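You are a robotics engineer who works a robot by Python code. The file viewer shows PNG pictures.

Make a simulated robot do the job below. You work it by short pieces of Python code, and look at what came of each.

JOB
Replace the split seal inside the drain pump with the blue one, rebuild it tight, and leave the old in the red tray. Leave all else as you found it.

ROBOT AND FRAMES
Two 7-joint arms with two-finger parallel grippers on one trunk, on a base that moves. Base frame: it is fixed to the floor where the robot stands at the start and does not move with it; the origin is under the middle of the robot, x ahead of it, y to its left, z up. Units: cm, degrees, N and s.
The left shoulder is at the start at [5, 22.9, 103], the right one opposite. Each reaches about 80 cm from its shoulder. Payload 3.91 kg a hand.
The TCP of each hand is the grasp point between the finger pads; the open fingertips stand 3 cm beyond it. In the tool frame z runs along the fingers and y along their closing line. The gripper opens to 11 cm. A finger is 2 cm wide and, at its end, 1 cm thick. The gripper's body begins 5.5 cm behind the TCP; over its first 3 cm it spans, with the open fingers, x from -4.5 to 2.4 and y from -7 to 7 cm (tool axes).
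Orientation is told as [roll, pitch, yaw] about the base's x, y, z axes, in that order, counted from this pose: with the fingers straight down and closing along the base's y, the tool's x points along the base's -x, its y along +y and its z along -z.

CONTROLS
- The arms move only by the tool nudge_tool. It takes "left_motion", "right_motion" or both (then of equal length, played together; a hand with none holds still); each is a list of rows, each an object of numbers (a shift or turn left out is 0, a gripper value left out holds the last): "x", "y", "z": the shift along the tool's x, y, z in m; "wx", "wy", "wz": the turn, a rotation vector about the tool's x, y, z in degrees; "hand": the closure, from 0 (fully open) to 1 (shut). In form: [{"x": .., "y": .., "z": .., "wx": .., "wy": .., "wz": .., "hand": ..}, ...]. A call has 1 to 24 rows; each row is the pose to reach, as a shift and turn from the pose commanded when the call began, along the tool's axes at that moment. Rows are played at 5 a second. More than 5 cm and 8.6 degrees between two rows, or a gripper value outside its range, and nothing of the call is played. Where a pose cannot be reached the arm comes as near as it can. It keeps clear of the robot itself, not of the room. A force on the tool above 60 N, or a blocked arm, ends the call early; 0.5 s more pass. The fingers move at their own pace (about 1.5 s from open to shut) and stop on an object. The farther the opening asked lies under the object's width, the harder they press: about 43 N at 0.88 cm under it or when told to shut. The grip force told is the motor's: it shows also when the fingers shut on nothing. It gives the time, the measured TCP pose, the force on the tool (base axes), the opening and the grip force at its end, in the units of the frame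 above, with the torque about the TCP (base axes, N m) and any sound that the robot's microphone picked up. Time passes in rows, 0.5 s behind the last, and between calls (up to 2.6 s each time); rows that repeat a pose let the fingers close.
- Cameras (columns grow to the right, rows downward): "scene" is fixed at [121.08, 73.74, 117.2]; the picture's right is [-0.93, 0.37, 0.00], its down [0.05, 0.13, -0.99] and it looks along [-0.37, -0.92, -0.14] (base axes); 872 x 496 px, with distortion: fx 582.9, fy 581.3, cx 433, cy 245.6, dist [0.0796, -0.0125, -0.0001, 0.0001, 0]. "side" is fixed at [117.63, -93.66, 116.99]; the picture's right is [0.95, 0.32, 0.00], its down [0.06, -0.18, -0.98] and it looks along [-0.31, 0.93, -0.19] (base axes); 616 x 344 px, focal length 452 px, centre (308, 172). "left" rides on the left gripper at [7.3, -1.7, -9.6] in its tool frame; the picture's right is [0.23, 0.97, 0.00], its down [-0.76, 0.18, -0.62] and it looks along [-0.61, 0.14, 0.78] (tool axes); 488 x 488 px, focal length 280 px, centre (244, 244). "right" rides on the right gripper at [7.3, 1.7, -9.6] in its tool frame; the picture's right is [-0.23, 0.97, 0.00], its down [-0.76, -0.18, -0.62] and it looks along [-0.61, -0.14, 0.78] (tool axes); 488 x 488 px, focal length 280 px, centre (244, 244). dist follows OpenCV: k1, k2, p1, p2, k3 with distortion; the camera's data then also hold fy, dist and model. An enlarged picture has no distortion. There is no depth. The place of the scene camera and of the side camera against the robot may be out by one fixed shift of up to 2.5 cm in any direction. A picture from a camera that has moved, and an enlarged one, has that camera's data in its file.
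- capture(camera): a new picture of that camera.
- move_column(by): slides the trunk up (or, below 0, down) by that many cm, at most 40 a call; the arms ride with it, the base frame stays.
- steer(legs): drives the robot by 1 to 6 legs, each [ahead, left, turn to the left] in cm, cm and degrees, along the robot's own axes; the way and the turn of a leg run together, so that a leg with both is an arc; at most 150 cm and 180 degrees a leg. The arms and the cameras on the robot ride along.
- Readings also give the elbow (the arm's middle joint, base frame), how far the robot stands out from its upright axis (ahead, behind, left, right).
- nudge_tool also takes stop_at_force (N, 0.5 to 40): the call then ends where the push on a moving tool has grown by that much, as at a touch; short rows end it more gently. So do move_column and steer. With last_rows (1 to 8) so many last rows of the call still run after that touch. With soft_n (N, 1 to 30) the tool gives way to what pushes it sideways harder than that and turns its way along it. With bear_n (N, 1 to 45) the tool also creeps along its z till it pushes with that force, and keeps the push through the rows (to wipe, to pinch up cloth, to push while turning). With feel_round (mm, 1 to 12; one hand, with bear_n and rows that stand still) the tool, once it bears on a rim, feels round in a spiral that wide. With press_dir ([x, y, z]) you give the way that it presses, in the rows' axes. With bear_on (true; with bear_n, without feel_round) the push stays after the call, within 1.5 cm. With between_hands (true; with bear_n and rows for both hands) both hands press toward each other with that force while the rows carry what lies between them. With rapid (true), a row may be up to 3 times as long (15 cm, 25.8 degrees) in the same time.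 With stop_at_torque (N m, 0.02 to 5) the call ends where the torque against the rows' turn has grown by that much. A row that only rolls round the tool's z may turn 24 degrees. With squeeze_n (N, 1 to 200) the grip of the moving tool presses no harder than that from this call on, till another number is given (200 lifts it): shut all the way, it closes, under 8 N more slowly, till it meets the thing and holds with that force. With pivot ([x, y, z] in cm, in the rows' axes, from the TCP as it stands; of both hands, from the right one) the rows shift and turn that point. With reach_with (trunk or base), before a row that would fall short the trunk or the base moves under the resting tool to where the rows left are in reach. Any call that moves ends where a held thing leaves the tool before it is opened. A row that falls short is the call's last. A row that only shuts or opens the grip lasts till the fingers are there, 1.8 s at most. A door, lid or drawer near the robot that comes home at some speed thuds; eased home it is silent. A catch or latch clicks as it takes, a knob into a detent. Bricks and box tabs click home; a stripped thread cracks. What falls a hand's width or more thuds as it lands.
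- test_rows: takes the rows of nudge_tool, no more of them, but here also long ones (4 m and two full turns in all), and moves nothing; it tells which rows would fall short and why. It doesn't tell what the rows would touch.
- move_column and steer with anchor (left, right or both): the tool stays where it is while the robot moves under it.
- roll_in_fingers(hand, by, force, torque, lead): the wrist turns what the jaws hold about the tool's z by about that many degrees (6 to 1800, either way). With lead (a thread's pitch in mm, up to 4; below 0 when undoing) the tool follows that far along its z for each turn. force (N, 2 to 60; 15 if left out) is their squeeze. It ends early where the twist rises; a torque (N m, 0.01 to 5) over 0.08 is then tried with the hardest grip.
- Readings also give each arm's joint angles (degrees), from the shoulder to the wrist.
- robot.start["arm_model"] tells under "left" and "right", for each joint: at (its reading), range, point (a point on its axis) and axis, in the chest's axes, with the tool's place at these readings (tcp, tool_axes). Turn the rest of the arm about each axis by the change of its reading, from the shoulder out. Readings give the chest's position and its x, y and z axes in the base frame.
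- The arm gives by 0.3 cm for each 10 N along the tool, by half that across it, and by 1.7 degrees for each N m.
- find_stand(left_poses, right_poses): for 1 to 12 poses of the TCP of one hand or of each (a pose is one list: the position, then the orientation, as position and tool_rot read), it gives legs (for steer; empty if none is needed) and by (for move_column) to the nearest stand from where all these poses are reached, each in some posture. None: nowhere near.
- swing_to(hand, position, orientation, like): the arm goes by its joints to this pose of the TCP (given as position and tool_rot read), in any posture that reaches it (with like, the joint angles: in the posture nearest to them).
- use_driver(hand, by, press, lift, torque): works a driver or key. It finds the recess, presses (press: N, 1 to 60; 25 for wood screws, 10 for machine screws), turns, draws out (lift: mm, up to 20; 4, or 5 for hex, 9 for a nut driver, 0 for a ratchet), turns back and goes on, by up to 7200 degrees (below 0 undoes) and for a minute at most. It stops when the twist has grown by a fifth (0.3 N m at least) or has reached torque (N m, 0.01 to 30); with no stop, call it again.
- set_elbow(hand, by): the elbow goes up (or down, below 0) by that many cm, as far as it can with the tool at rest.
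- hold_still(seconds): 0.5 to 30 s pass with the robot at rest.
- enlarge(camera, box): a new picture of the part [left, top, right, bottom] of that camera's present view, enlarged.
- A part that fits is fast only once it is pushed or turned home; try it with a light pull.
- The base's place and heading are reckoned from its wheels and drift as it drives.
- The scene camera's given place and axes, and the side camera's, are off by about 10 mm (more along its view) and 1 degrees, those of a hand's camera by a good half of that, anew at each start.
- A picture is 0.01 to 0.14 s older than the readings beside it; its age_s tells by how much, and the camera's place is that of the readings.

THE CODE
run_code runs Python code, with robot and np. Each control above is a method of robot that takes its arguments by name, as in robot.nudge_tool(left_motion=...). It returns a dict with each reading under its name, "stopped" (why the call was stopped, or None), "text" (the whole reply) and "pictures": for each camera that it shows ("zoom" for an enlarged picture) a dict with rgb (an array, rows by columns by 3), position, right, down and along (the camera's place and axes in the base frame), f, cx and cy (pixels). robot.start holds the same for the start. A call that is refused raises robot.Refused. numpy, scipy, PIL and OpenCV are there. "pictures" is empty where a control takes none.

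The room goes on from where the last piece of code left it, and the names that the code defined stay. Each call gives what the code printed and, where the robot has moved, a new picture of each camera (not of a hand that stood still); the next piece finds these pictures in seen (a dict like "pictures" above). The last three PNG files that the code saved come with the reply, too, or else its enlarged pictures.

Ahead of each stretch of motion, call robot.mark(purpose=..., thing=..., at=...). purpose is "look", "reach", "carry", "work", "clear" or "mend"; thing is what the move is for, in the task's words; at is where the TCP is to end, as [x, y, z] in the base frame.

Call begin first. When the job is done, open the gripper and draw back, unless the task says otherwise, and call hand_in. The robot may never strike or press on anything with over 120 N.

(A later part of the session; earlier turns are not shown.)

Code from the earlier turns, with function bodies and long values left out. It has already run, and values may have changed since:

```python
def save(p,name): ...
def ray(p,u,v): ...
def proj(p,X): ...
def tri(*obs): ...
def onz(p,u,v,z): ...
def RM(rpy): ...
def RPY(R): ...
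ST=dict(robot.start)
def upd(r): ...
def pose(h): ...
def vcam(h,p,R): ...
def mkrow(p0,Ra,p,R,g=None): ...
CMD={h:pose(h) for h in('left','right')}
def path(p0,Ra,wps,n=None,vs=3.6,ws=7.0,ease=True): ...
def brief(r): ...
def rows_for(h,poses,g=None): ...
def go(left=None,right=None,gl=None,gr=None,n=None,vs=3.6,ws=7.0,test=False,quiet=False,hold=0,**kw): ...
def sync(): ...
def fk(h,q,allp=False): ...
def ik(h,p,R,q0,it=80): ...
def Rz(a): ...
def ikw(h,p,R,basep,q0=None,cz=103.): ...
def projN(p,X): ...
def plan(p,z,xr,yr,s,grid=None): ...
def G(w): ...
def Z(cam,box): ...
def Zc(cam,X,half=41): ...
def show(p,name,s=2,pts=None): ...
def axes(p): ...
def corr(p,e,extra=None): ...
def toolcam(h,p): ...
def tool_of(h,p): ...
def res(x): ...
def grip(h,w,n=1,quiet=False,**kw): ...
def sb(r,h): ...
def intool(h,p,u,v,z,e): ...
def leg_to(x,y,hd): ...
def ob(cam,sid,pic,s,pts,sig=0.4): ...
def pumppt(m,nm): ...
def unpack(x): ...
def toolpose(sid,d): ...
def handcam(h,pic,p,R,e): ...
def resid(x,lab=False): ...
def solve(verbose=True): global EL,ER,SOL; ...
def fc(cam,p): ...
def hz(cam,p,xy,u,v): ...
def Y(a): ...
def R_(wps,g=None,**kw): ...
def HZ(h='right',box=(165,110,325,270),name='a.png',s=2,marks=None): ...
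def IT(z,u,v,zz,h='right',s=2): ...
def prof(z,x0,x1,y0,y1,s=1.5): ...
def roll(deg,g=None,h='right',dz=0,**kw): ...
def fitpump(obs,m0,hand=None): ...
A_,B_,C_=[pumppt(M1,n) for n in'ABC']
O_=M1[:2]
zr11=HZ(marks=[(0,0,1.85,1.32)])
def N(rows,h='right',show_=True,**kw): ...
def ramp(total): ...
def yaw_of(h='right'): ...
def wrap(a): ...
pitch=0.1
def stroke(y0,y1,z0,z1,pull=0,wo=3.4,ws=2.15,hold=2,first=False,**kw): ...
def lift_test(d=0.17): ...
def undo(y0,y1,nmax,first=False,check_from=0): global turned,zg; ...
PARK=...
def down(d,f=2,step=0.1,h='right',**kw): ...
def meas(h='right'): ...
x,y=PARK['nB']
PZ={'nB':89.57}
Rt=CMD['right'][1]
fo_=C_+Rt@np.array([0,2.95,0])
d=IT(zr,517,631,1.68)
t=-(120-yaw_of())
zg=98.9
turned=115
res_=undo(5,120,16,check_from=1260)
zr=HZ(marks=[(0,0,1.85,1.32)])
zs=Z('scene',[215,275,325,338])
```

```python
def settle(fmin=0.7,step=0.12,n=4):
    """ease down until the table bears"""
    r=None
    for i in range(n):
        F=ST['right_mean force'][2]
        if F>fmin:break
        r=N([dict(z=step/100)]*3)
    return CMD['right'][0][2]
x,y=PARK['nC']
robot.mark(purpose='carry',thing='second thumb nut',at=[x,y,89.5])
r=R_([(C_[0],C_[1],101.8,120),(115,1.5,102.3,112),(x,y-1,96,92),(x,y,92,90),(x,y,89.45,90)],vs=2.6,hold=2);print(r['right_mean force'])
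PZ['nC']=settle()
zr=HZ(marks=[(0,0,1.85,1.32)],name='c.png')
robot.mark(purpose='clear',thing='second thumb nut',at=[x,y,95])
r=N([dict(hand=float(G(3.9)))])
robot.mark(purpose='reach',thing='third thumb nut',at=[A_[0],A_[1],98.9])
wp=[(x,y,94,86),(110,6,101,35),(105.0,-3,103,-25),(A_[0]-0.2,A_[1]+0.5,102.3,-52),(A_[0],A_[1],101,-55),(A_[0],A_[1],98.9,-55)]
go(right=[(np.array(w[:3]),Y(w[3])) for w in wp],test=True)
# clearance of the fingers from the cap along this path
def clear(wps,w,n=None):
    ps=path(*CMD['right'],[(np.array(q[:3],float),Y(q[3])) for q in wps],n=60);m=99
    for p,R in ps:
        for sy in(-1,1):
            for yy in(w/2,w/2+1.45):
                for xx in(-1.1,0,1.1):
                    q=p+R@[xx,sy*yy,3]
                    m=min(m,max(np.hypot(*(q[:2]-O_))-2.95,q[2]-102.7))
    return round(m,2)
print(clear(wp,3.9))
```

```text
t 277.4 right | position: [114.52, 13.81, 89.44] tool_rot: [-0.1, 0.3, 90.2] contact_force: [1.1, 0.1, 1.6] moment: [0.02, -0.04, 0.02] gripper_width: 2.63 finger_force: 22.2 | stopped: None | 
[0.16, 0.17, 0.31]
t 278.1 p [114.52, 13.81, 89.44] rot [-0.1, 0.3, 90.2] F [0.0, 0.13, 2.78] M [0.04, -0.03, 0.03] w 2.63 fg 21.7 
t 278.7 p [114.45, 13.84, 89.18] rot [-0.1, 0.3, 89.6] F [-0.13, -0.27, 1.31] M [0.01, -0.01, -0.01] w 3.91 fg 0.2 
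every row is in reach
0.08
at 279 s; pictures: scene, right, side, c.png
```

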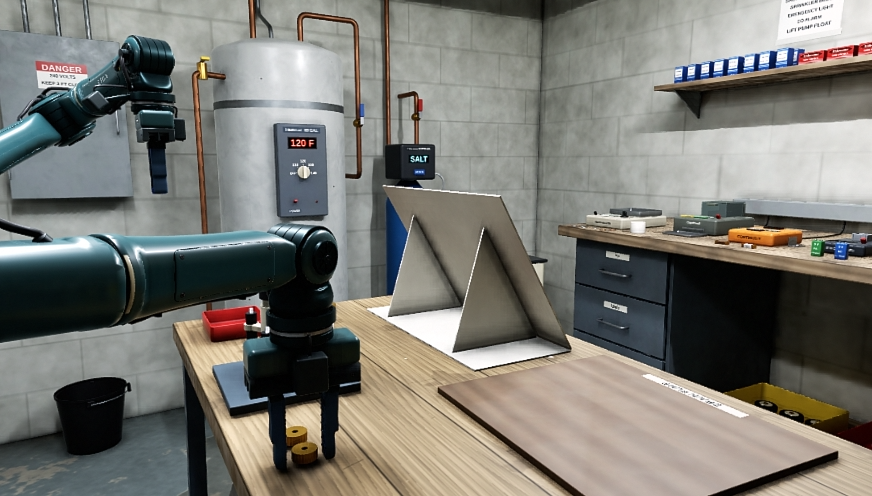

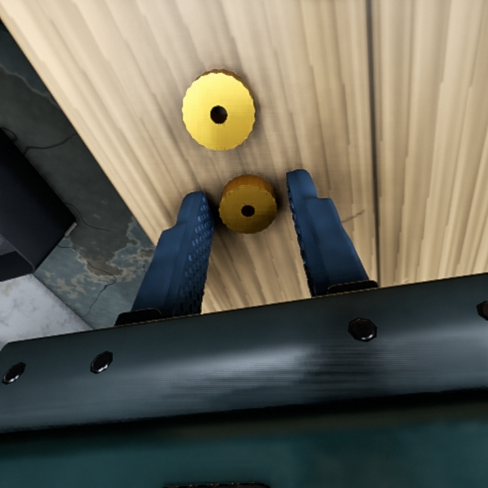

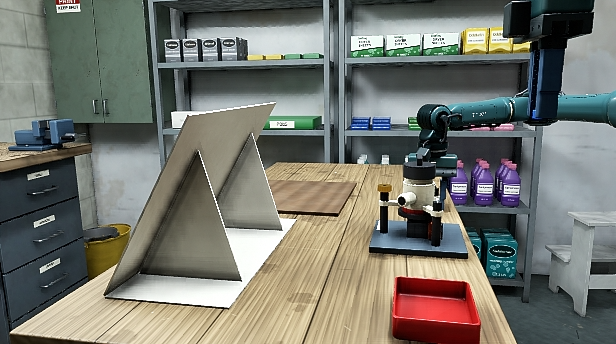

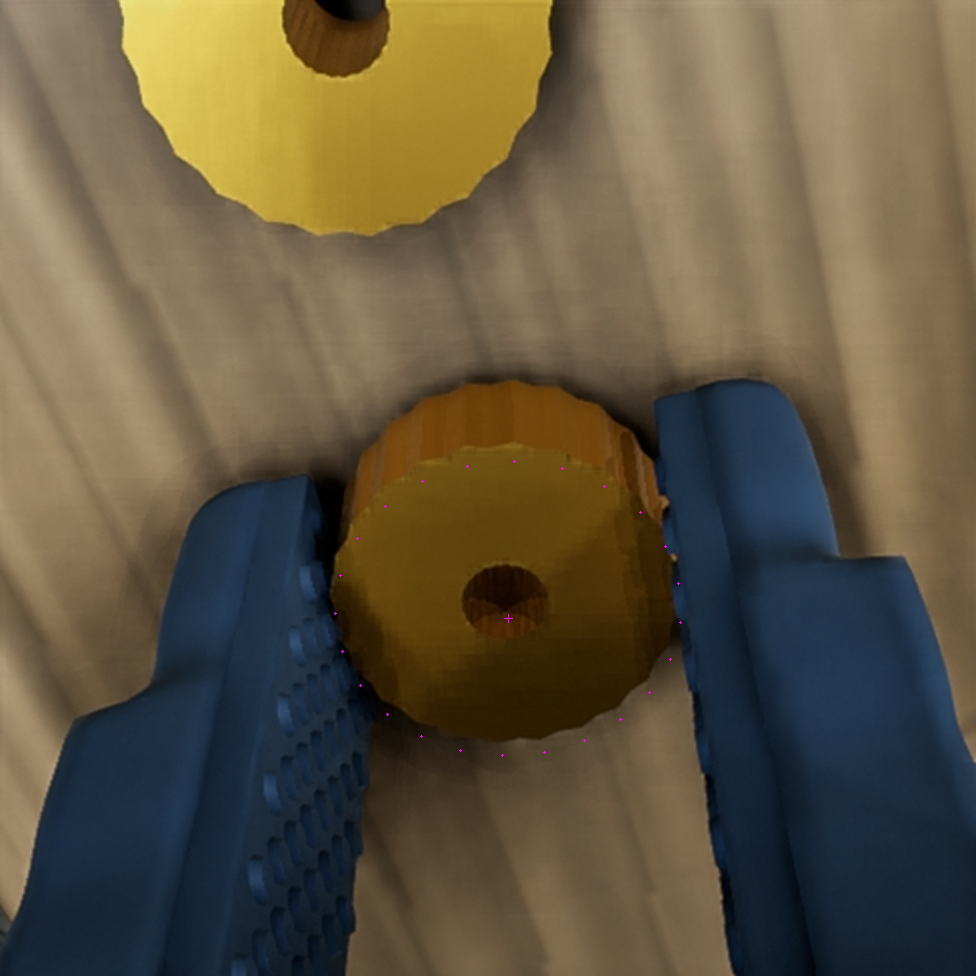

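```python
print(clear(wp,3.5))
wp[-1]=(A_[0],A_[1],98.85,-55)
n=len(path(*CMD['right'],[(np.array(q[:3],float),Y(q[3])) for q in wp],vs=3.2,ws=7.2));print(n)
r=R_(wp,g=[3.9]*6+[3.5]*(n-6),n=n)
zr=HZ(marks=[(0,0,1.85,1.32)])
zs=Z('scene',[280,275,390,338]);show(zs,'b.png',1.5)
```

```text
0.21
24
t 283.9 right | position: [105.87, -9.71, 98.79] tool_rot: [-0.3, -0.3, -55.2] contact_force: [-1.0, 0.5, -0.3] moment: [-0.01, 0.04, 0.05] gripper_width: 3.49 finger_force: 0.1 | stopped: None |
at 284 s; pictures: scene, right, side, a.png, b.png
```

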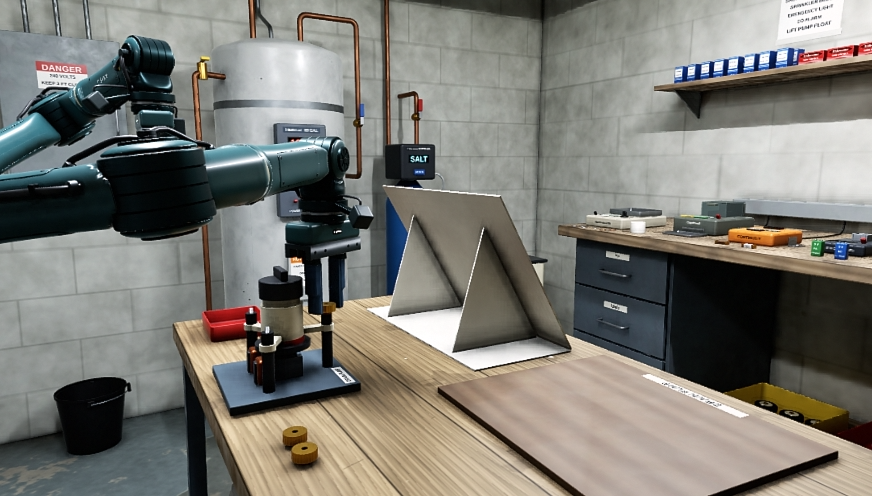

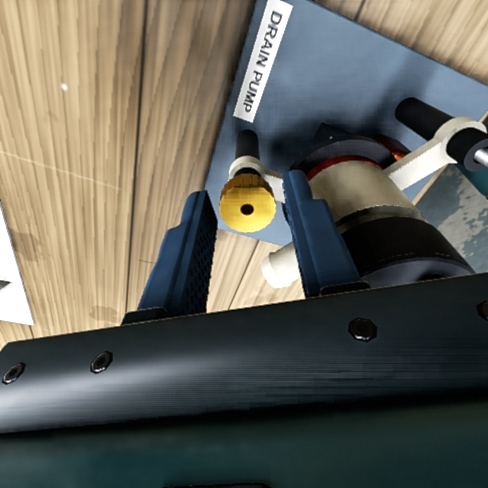

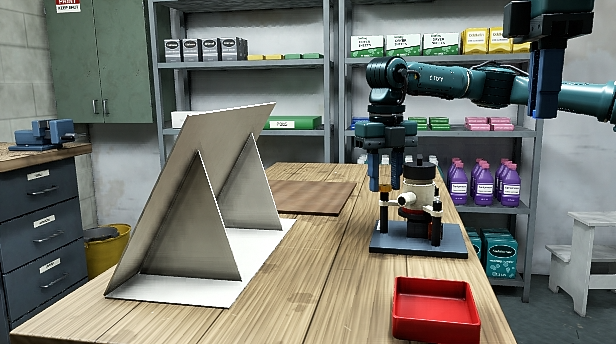

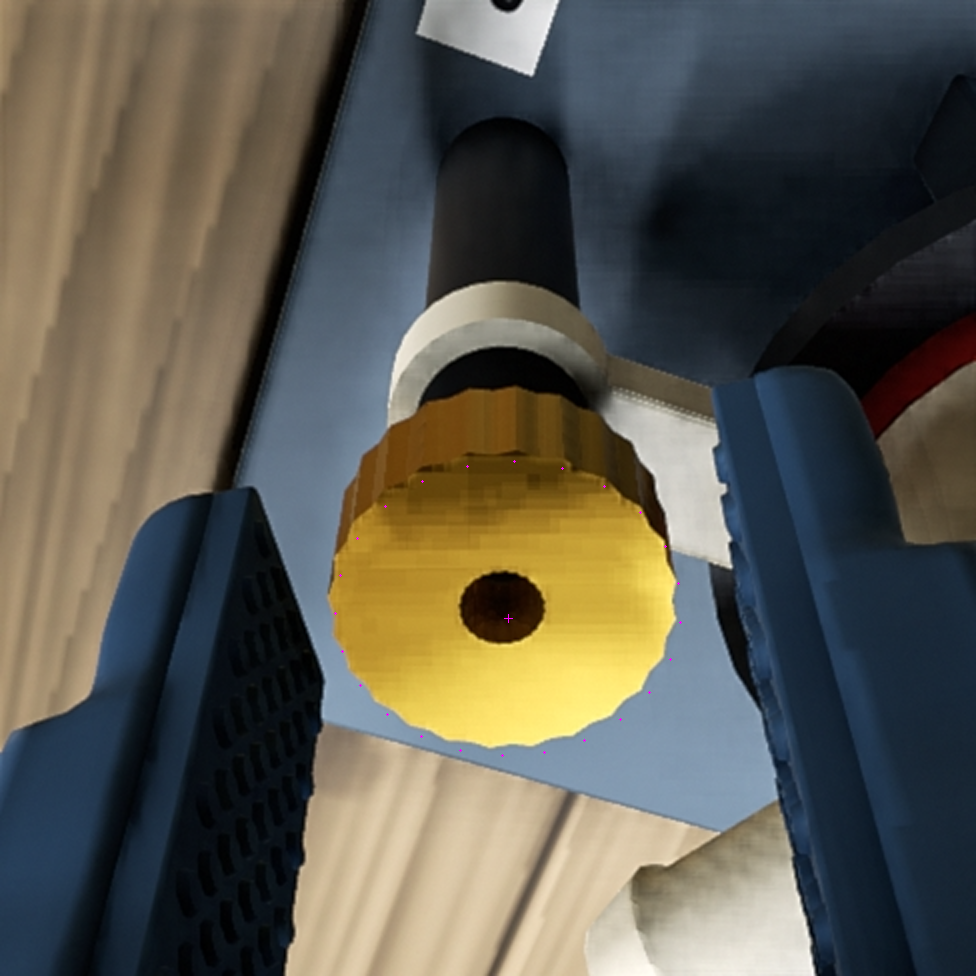

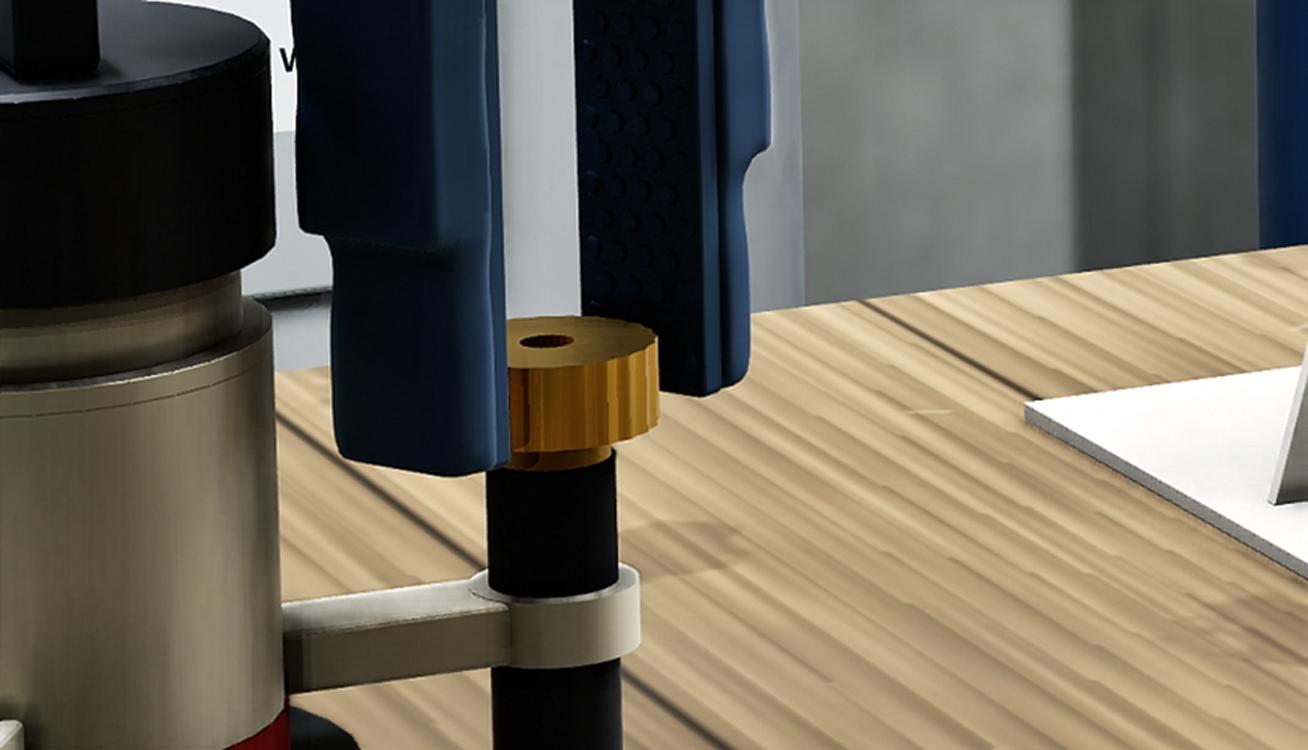

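```python
print(IT(zr,502,607,1.93))
robot.mark(purpose='work',thing='third thumb nut',at=[A_[0],A_[1],99.3])
r=stroke(-55,60,98.85,98.87,ws=1.8,hold=0,first=True,stop_at_torque=0.6)
zg=98.84;turned=115
res_='stopped' if r['stopped'] else undo(-55,60,16,check_from=1370)
print(res_,turned,zg)
zr=HZ(marks=[(0,0,1.85,1.32)])
zs=Z('scene',[280,275,390,338]);show(zs,'b.png',1.5)
```

```text
[ 0.05 -0.03  1.93]
t 286.0 p [105.84, -9.72, 98.81] rot [-0.1, 0.3, 60.3] F [-4.0, -1.8, 0.0] M [0.0, -0.07, 0.0] w 2.58 fg 38.7 
t 290.4 p [105.85, -9.7, 98.79] rot [-0.2, 0.3, 59.7] F [-3.5, -0.1, -1.9] M [-0.02, -0.01, -0.04] w 2.59 fg 21.0 
t 294.4 p [105.83, -9.74, 98.82] rot [-0.1, 0.4, 59.8] F [-6.3, -3.3, -0.3] M [-0.06, 0.02, -0.01] w 2.55 fg 20.9 
side force 345 98.9038888888889
at 294 s; pictures: scene, right, side, a.png, b.png
```

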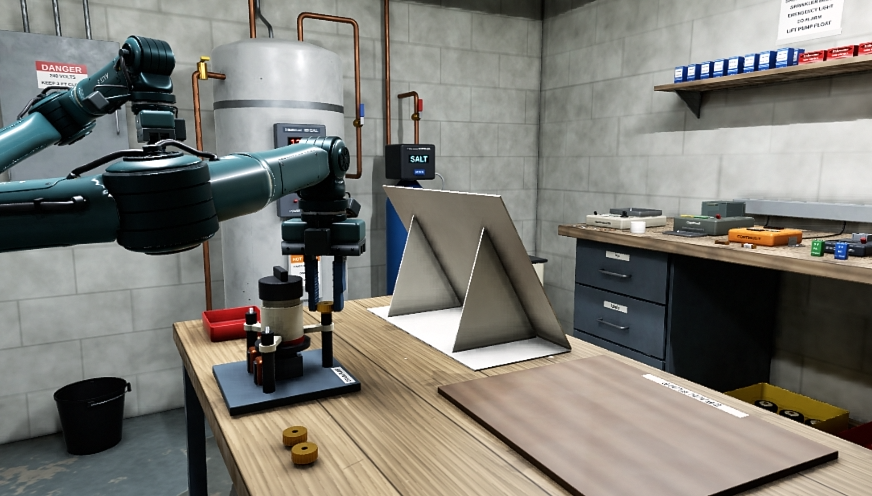

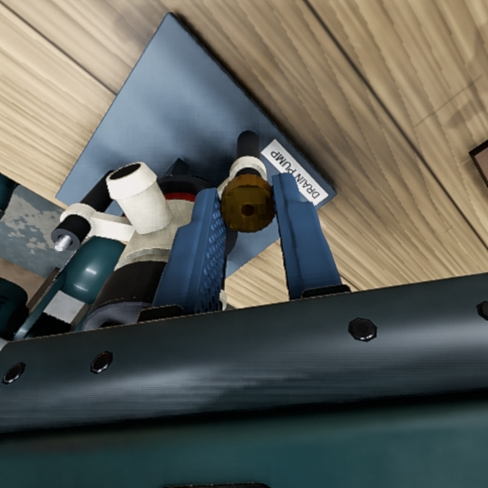

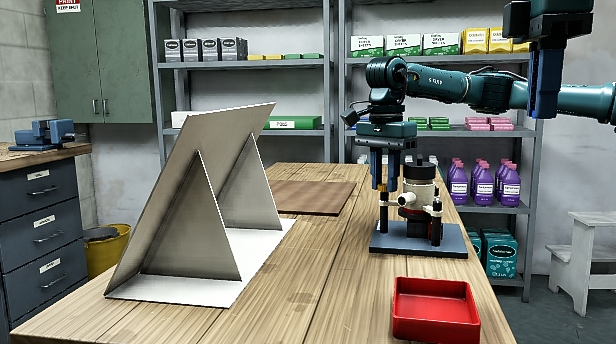

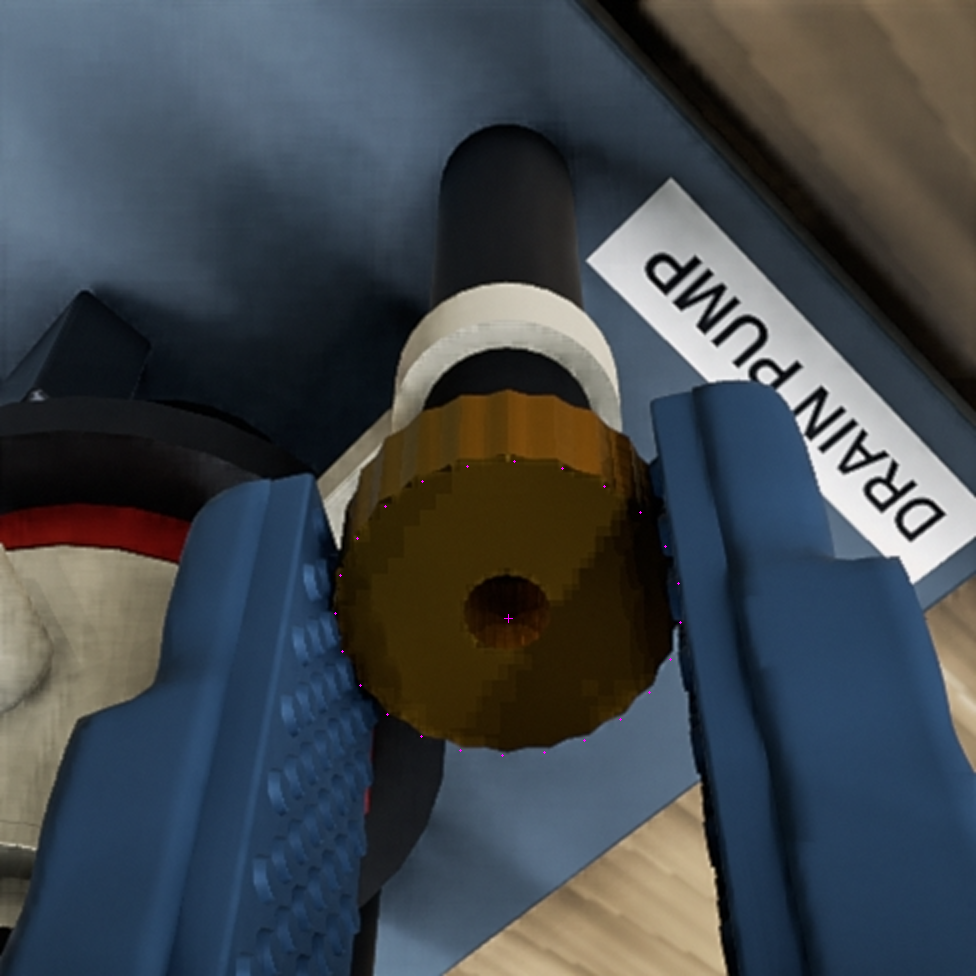

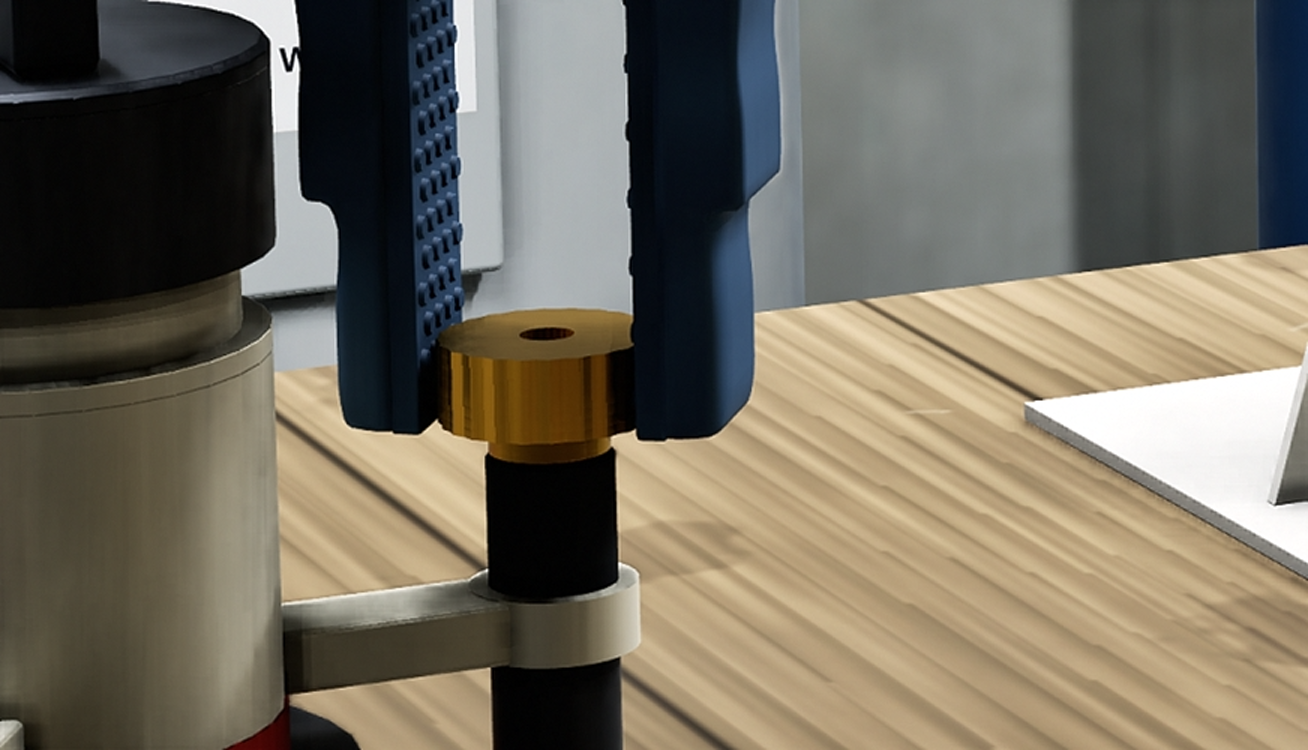

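```python
def stroke(y0,y1,z0,z1,pull=0,wo=3.4,ws=2.15,hold=2,first=False,dxy=(0,0),**kw):
    p,R=CMD['right'];y=yaw_of();rows=[];b=0;dz0=0;sx=sy=0.
    if not first:
        b=-wrap(y0-y);dz0=-(z0-p[2])/100;sx,sy,_=R.T@np.array([dxy[0],dxy[1],0])/100
        rows.append(dict(hand=float(G(wo))))
        for a in ramp(b):rows.append(dict(wz=float(a),z=float(dz0*a/b),x=float(sx*a/b),y=float(sy*a/b),hand=float(G(wo))))
    sx,sy=float(sx),float(sy)
    rows.append(dict(wz=float(b),z=float(dz0),x=sx,y=sy,hand=float(G(ws))))
    t=-(y1-y0);dz1=-(z1-z0)/100
    for a in ramp(t):rows.append(dict(wz=float(b+a),z=float(dz0+dz1*a/t),x=sx,y=sy,hand=float(G(ws))))
    if pull:rows.append(dict(rows[-1],z=float(rows[-1]['z']-pull/100)))
    rows+=[rows[-1]]*hold
    return N(rows,**kw)
def Fnow():
    t=ST['text'];return np.array(ST['right_mean force'] if 'right_mean force' in t else ST['right_contact_force'])
def undo(y0,y1,nmax,check_from=0):
    global zg,turned
    for i in range(nmax):
        chk=turned+(y1-y0)>=check_from
        dz=pitch*(y1-y0)/360;F=Fnow()[:2];dxy=F*0.007 if np.hypot(*F)>2 else (0,0)
        r=stroke(y0,y1,zg,zg+dz,pull=0.2 if chk else 0,hold=2 if chk else 0,dxy=dxy);zg+=dz;turned+=y1-y0
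        if r['stopped']:return 'stopped'
        F=Fnow()
        if np.hypot(*F[:2])>8:return 'side force'
        if chk and F[2]>-1.2 and lift_test()>-1.2:return 'free'
    return 'on'
res_=undo(-55,60,14,check_from=1370)
print(res_,turned,zg,CMD['right'][0])
zr=HZ(marks=[(0,0,1.85,1.32)])
zs=Z('scene',[280,275,390,338]);show(zs,'b.png',1.5)
```

```text
t 298.9 p [105.84, -9.72, 98.84] rot [-0.2, -0.1, 59.8] F [-0.5, 0.6, 0.0] M [0.0, 0.02, 0.01] w 2.56 fg 17.3 
t 302.9 p [105.87, -9.72, 99.01] rot [-0.3, 0.2, 59.8] F [-1.2, 0.2, 1.4] M [-0.01, 0.0, -0.03] w 2.57 fg 21.0 
t 306.9 p [105.89, -9.69, 99.04] rot [-0.3, 0.1, 59.9] F [-0.2, -0.2, -0.1] M [-0.04, 0.07, -0.02] w 2.61 fg 21.5 
t 310.7 p [105.9, -9.68, 99.04] rot [-0.2, 0.0, 59.8] F [0.0, 0.0, 0.3] M [0.02, 0.01, 0.02] w 2.61 fg 21.5 
t 314.7 p [105.87, -9.74, 99.12] rot [-0.1, 0.0, 59.5] F [-2.4, -0.6, 0.1] M [-0.01, 0.08, -0.04] w 2.58 fg 20.9 
t 318.8 p [105.86, -9.76, 99.13] rot [-0.2, 0.3, 59.9] F [-1.0, -0.9, 1.6] M [0.02, 0.03, -0.01] w 2.57 fg 17.3 
t 322.9 p [105.89, -9.7, 99.09] rot [-0.2, 0.1, 60.0] F [-2.1, -3.5, -1.0] M [0.01, -0.03, -0.05] w 2.57 fg 17.7 
t 327.1 p [105.79, -9.79, 99.21] rot [-0.1, 0.2, 60.0] F [-1.9, 0.2, 0.6] M [0.02, 0.02, -0.03] w 2.6 fg 20.6 
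t 331.4 p [105.77, -9.81, 99.19] rot [-0.1, 0.0, 59.8] F [0.93, 0.22, -1.8] M [-0.04, 0.0, -0.01] w 2.64 fg 21.3 
t 335.9 p [105.83, -9.65, 99.42] rot [-0.1, 0.1, 59.8] F [-0.1, 0.18, -0.24] M [0.05, -0.02, 0.01] w 2.64 fg 21.7 
t 336.5 p [105.88, -9.81, 99.66] rot [-0.1, 0.0, 59.7] F [-0.19, -0.01, -0.62] M [0.0, 0.0, -0.01] w 2.64 fg 21.5 
free 1495 99.22333333333339 [105.78  -9.85  99.59]
at 337 s; pictures: scene, right, side, a.png, b.png
```

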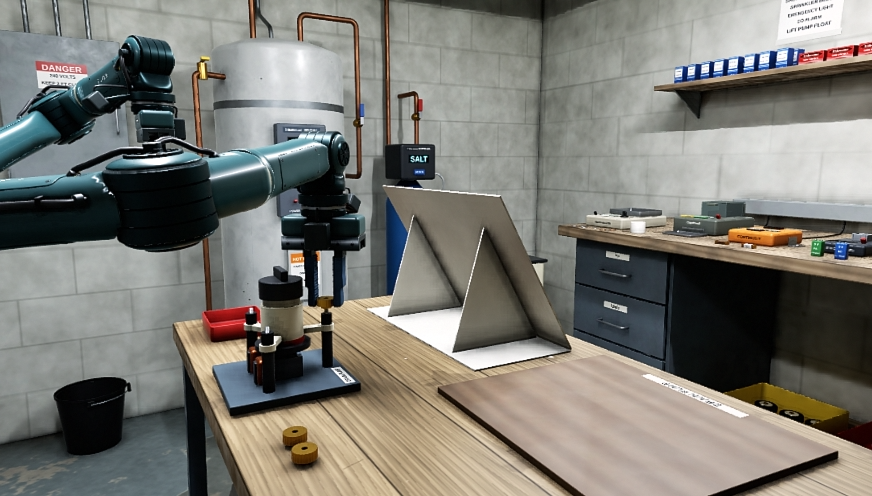

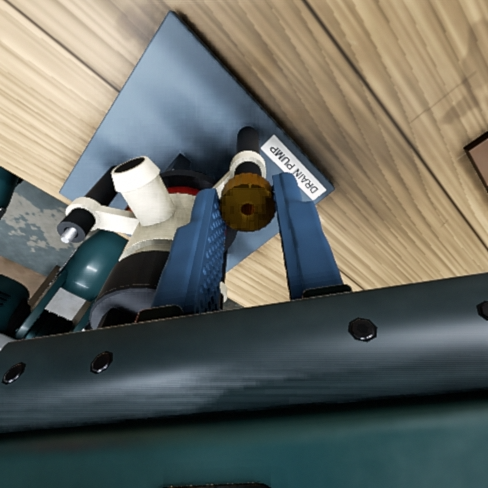

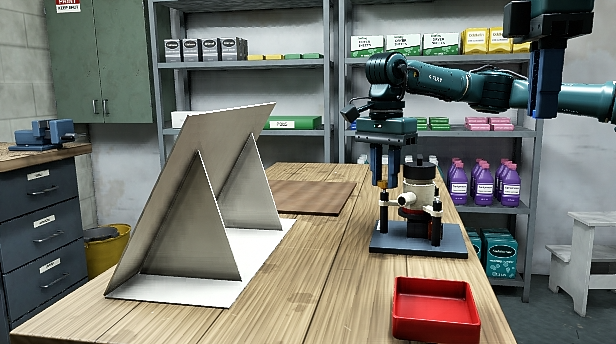

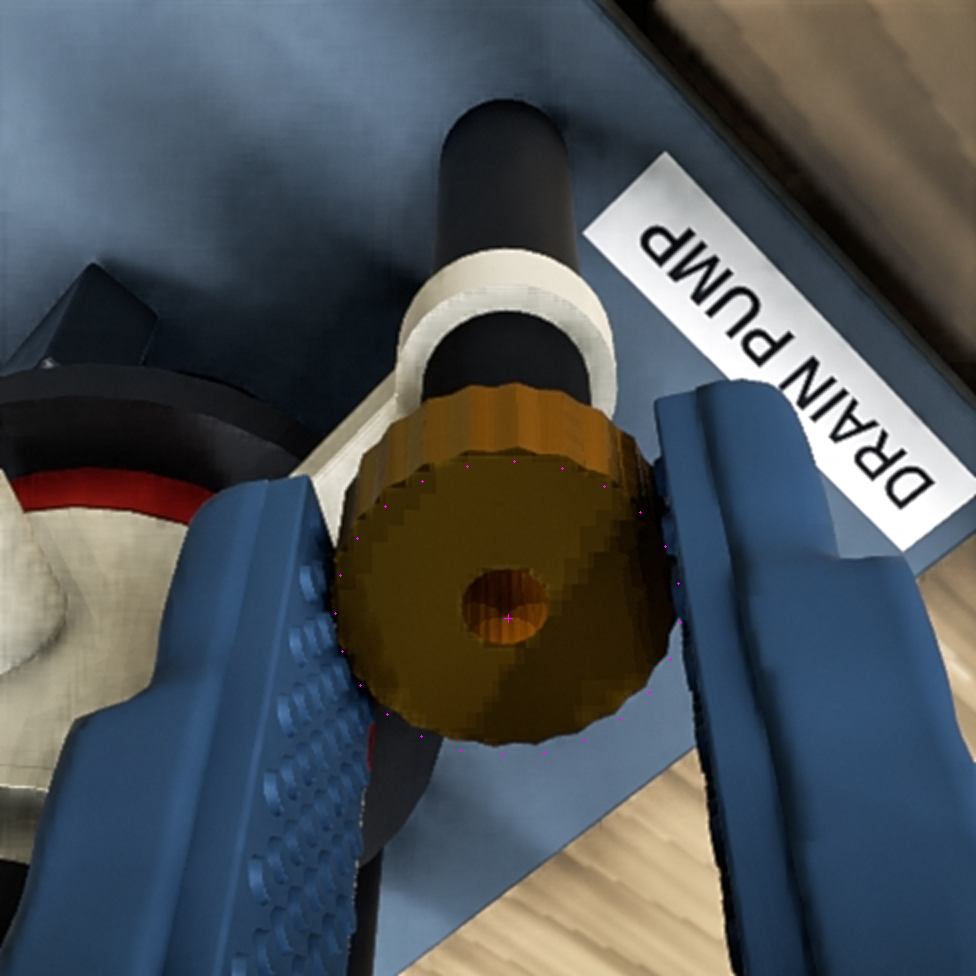

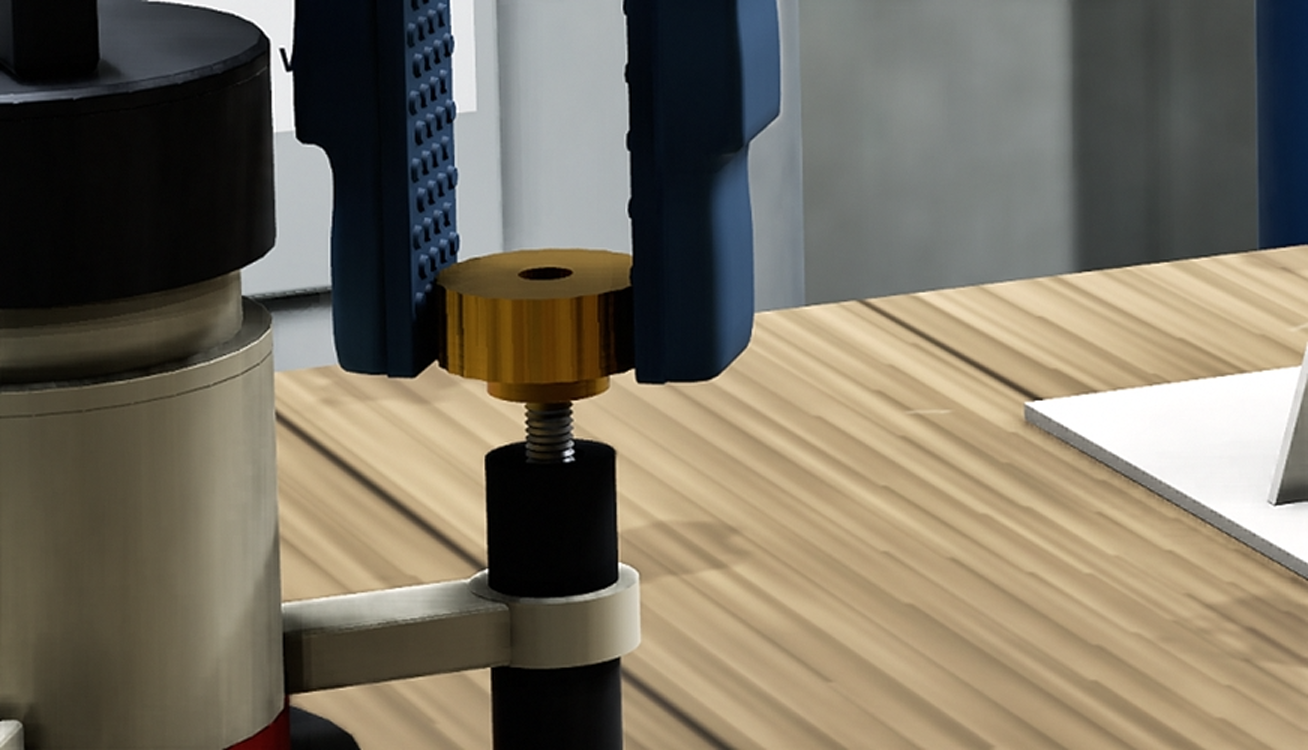

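```python
AC={'A':CMD['right'][0][:2].copy(),'B':B_[:2].copy(),'C':C_[:2].copy()}
x,y=PARK['nA']
robot.mark(purpose='carry',thing='third thumb nut',at=[x,y,89.4])
wp=[(*AC['A'],101.8,60),(105.3,-4,103,62),(108,8,100,78),(x-0.3,y-0.5,95,89),(x,y,92,90),(x,y,89.4,90)];print(clear(wp,2.6))
r=R_(wp,vs=2.8,hold=2);print(r['right_mean force'])
PZ['nA']=settle()
robot.mark(purpose='clear',thing='third thumb nut',at=[x,y,95])
r=N([dict(hand=float(G(3.9)))])
robot.mark(purpose='reach',thing='first spacer',at=[C_[0],C_[1],97.6])
wp=[(x,y,94,88),(114.7,6,100.5,72),(C_[0],C_[1]+0.5,101.3,63),(*AC['C'],100,62),(*AC['C'],97.6,62)];print(clear(wp,3.0))
n=len(path(*CMD['right'],[(np.array(q[:3],float),Y(q[3])) for q in wp],vs=2.8))
r=R_(wp,g=[3.9]*4+[2.8]*(n-4),n=n)
zr=HZ(marks=[(0,0,2.0,0.78),(0,0,1.3,0.22)])
zs=Z('scene',[215,285,325,348]);show(zs,'b.png',1.5)
```

```text
0.59
t 340.4 right | position: [114.33, 18.01, 89.38] tool_rot: [-0.3, 0.0, 89.7] contact_force: [0.3, 0.6, 1.2] moment: [-0.03, -0.01, 0.0] gripper_width: 2.64 finger_force: 21.9 | stopped: None | 
[0.41, -0.04, 1.2]
t 341.0 p [114.24, 17.96, 89.26] rot [-0.3, 0.0, 89.7] F [0.24, 0.14, 0.7] M [0.0, -0.01, -0.03] w 3.91 fg 0.0 
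2.5
t 344.3 right | position: [115.26, -3.89, 97.44] tool_rot: [-0.2, 0.0, 62.2] contact_force: [0.2, -0.1, 0.0] moment: [-0.02, -0.03, -0.03] gripper_width: 2.79 finger_force: 0.0 | stopped: None |
at 344 s; pictures: scene, right, side, a.png, b.png
```

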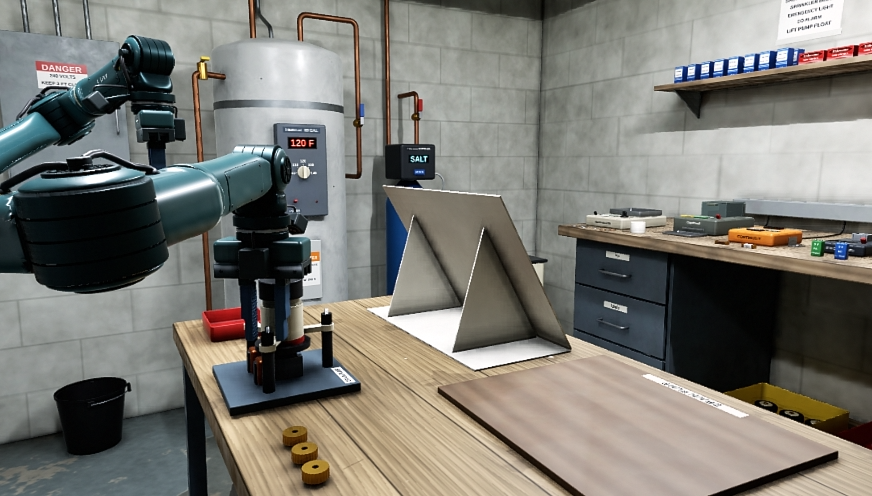

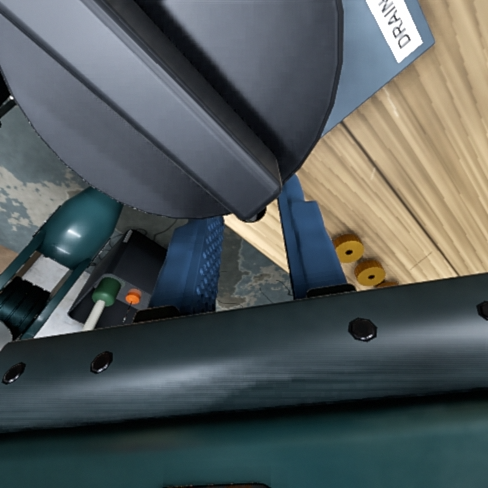

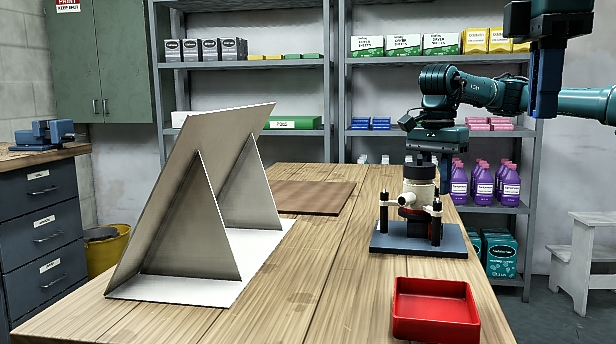

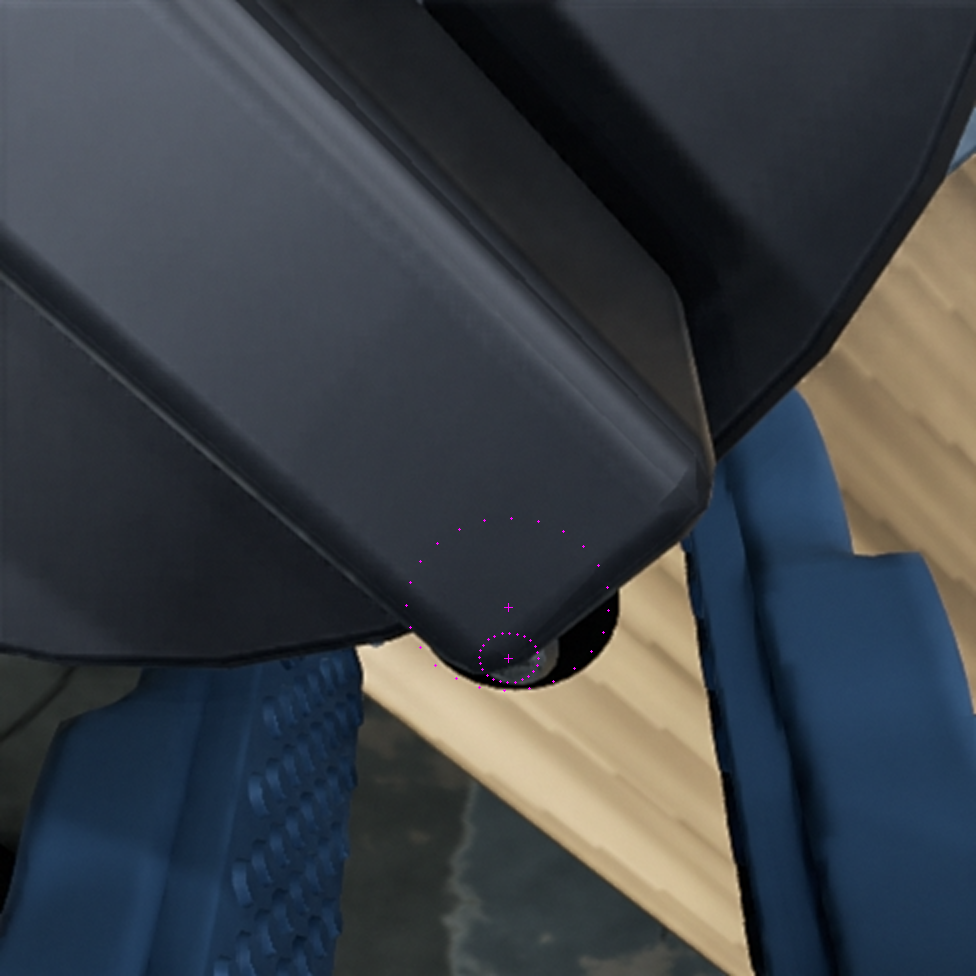

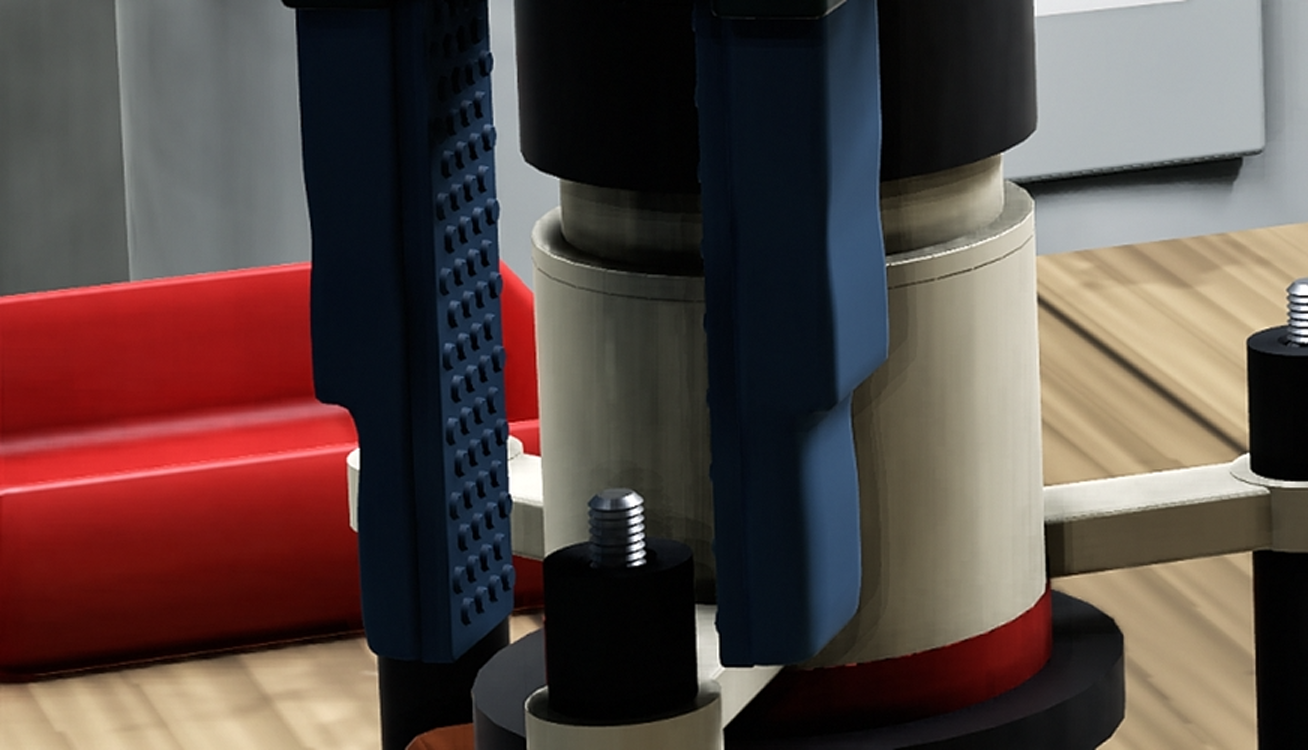

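```python
r=N([dict(y=0.0006,hand=float(G(2.2))),dict(y=0.0006,hand=float(G(1.15)))])
AC['C']=CMD['right'][0][:2].copy()
def carry_off(name,thing,xy,y0,mid,zpl,ztop=101.3,wo=2.8):
    x,y=PARK[name]
    robot.mark(purpose='carry',thing=thing,at=[x,y,zpl])
    r=R_([(*xy,ztop,y0)],n=5,stop_at_force=6)
    if r['stopped']:return False
    wp=mid+[(x,y,zpl+2.6,90),(x,y,zpl,90)];print('clear',clear(wp,1.6))
    r=R_(wp,vs=2.8,hold=2);print(r['right_mean force'])
    if r['stopped'] or r['right_gripper_width']<1.2:return False
    PZ[name]=settle();PIC[name]=HZ(name='c.png')
    robot.mark(purpose='clear',thing=thing,at=[x,y,95])
    N([dict(hand=float(G(wo)))]);return True
PIC={}
ok=carry_off('sC','first spacer',AC['C'],62,[(114.3,2,102,68),(109.3,12,96.5,87)],89.75)
zs=Zc('scene',[108,16,88],45);show(zs,'b.png',1)
```

```text
t 345.3 p [115.09, -3.85, 97.4] rot [-0.2, 0.0, 62.2] F [0.2, 0.5, 0.7] M [0.01, -0.01, -0.01] w 1.5 fg 15.7 
t 347.2 right | position: [115.2, -3.84, 101.36] tool_rot: [-0.2, 0.0, 62.2] contact_force: [0.1, -0.1, -0.1] moment: [0.02, 0.0, 0.0] gripper_width: 1.51 finger_force: 16.5 | stopped: None | 
clear 2.44
t 350.1 right | position: [108.31, 13.53, 89.69] tool_rot: [-0.1, 0.1, 89.9] contact_force: [-0.1, 0.6, 1.4] moment: [0.03, 0.05, -0.01] gripper_width: 1.51 finger_force: 16.0 | stopped: None | 
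[-0.04, 0.4, 0.51]
t 350.8 p [108.31, 13.53, 89.69] rot [-0.1, 0.1, 89.9] F [-0.34, -0.13, 2.07] M [0.0, 0.03, 0.01] w 1.51 fg 15.7 
t 351.4 p [108.2, 13.45, 89.45] rot [-0.1, 0.1, 89.9] F [0.43, 0.39, 1.12] M [0.03, -0.02, 0.0] w 2.76 fg 0.1
at 351 s; pictures: scene, right, side, c.png, b.png
```

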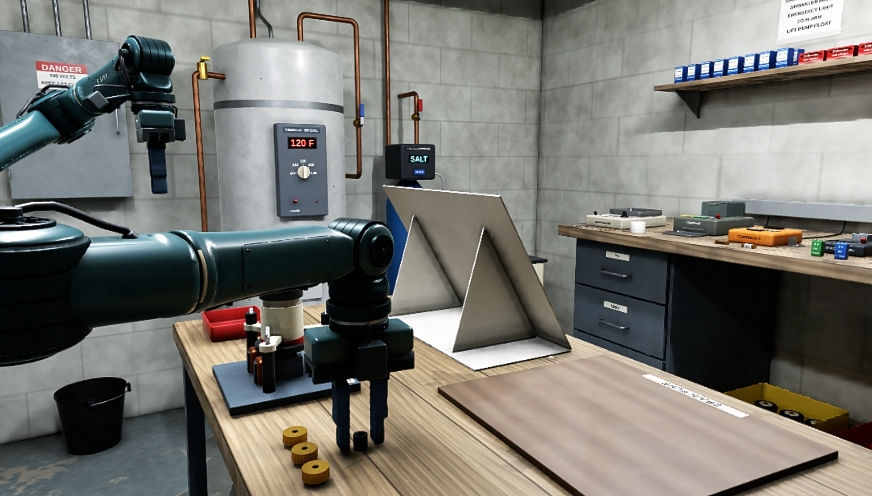

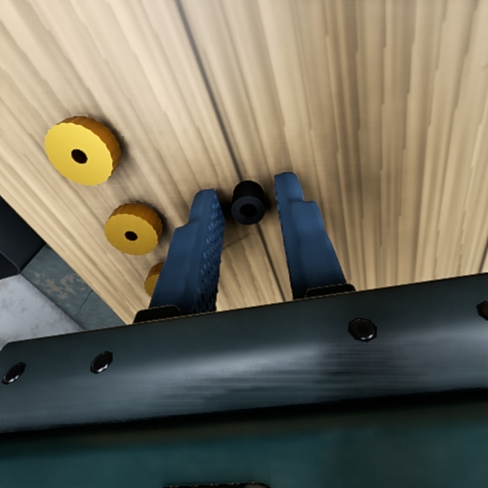

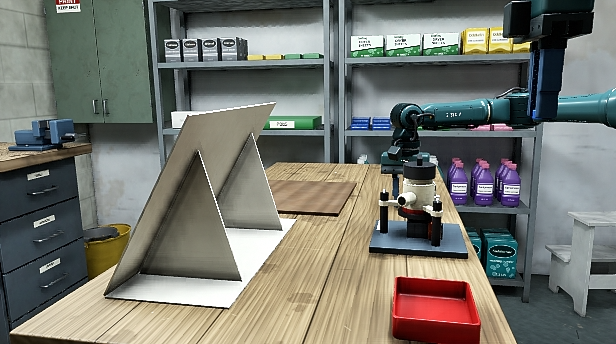

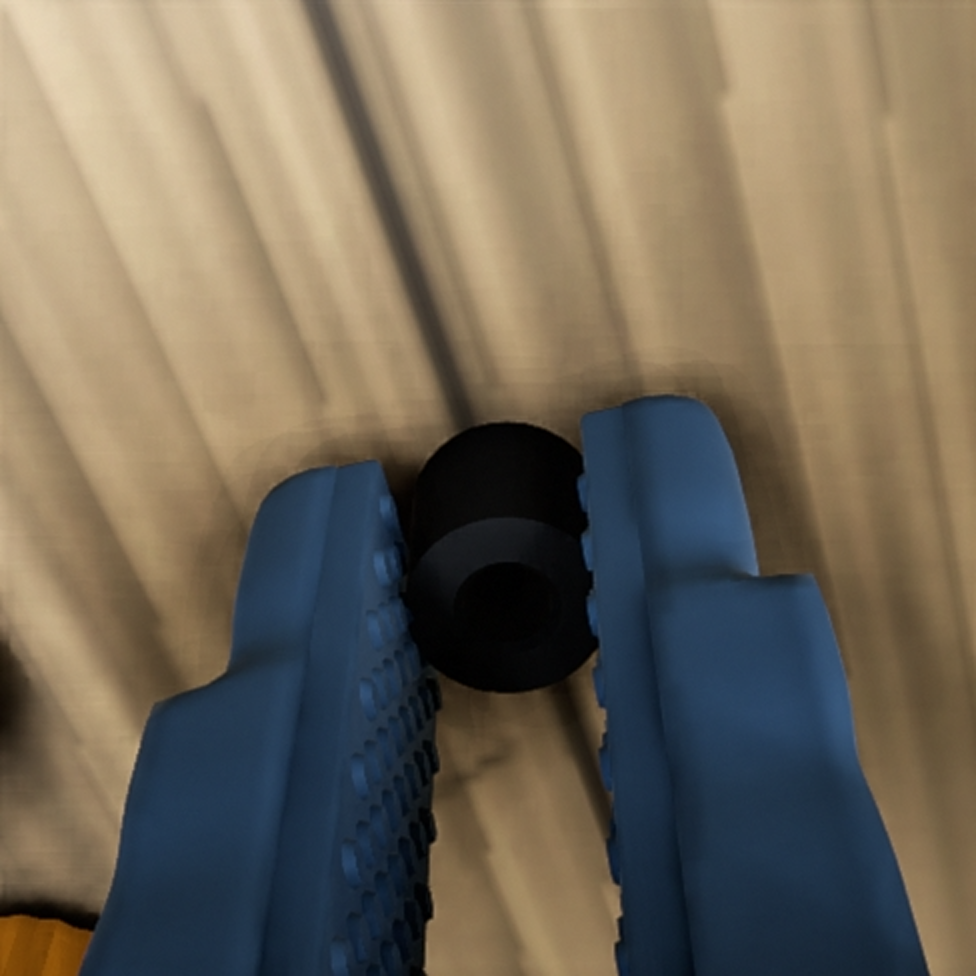

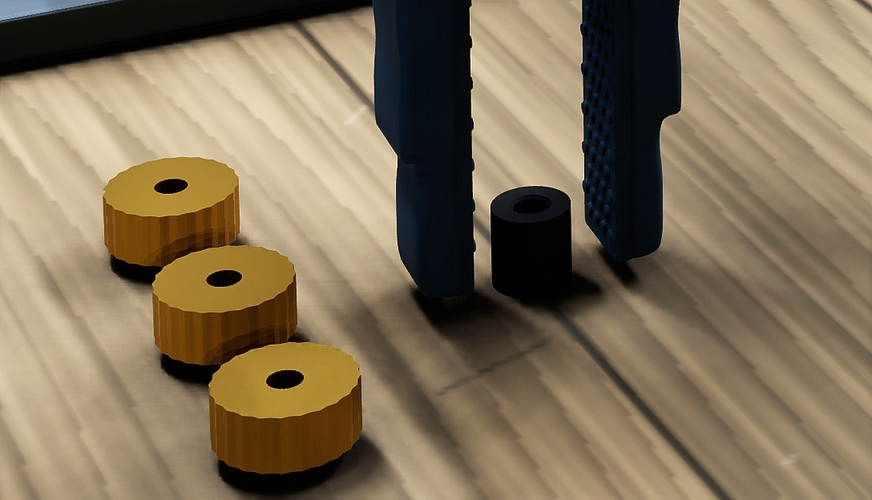

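```python
x,y=PARK['sC']
robot.mark(purpose='reach',thing='second spacer',at=[*AC['A'],97.6])
wp=[(x,y,94,88),(106,3,100.5,62),(AC['A'][0]-0.2,AC['A'][1]+1,101.3,41),(*AC['A'],100,40),(*AC['A'],97.6,40)];print(clear(wp,2.8))
r=R_(wp,vs=2.8)
zr=HZ(marks=[(0,0,2.05,0.78),(0,0,1.35,0.22)])
```

```text
0.92
t 354.8 right | position: [105.86, -9.92, 97.45] tool_rot: [-0.1, 0.0, 40.0] contact_force: [1.2, 0.3, 0.3] moment: [0.05, 0.03, 0.03] gripper_width: 2.76 finger_force: 0.0 | stopped: None |
at 355 s; pictures: scene, right, side, a.png
```

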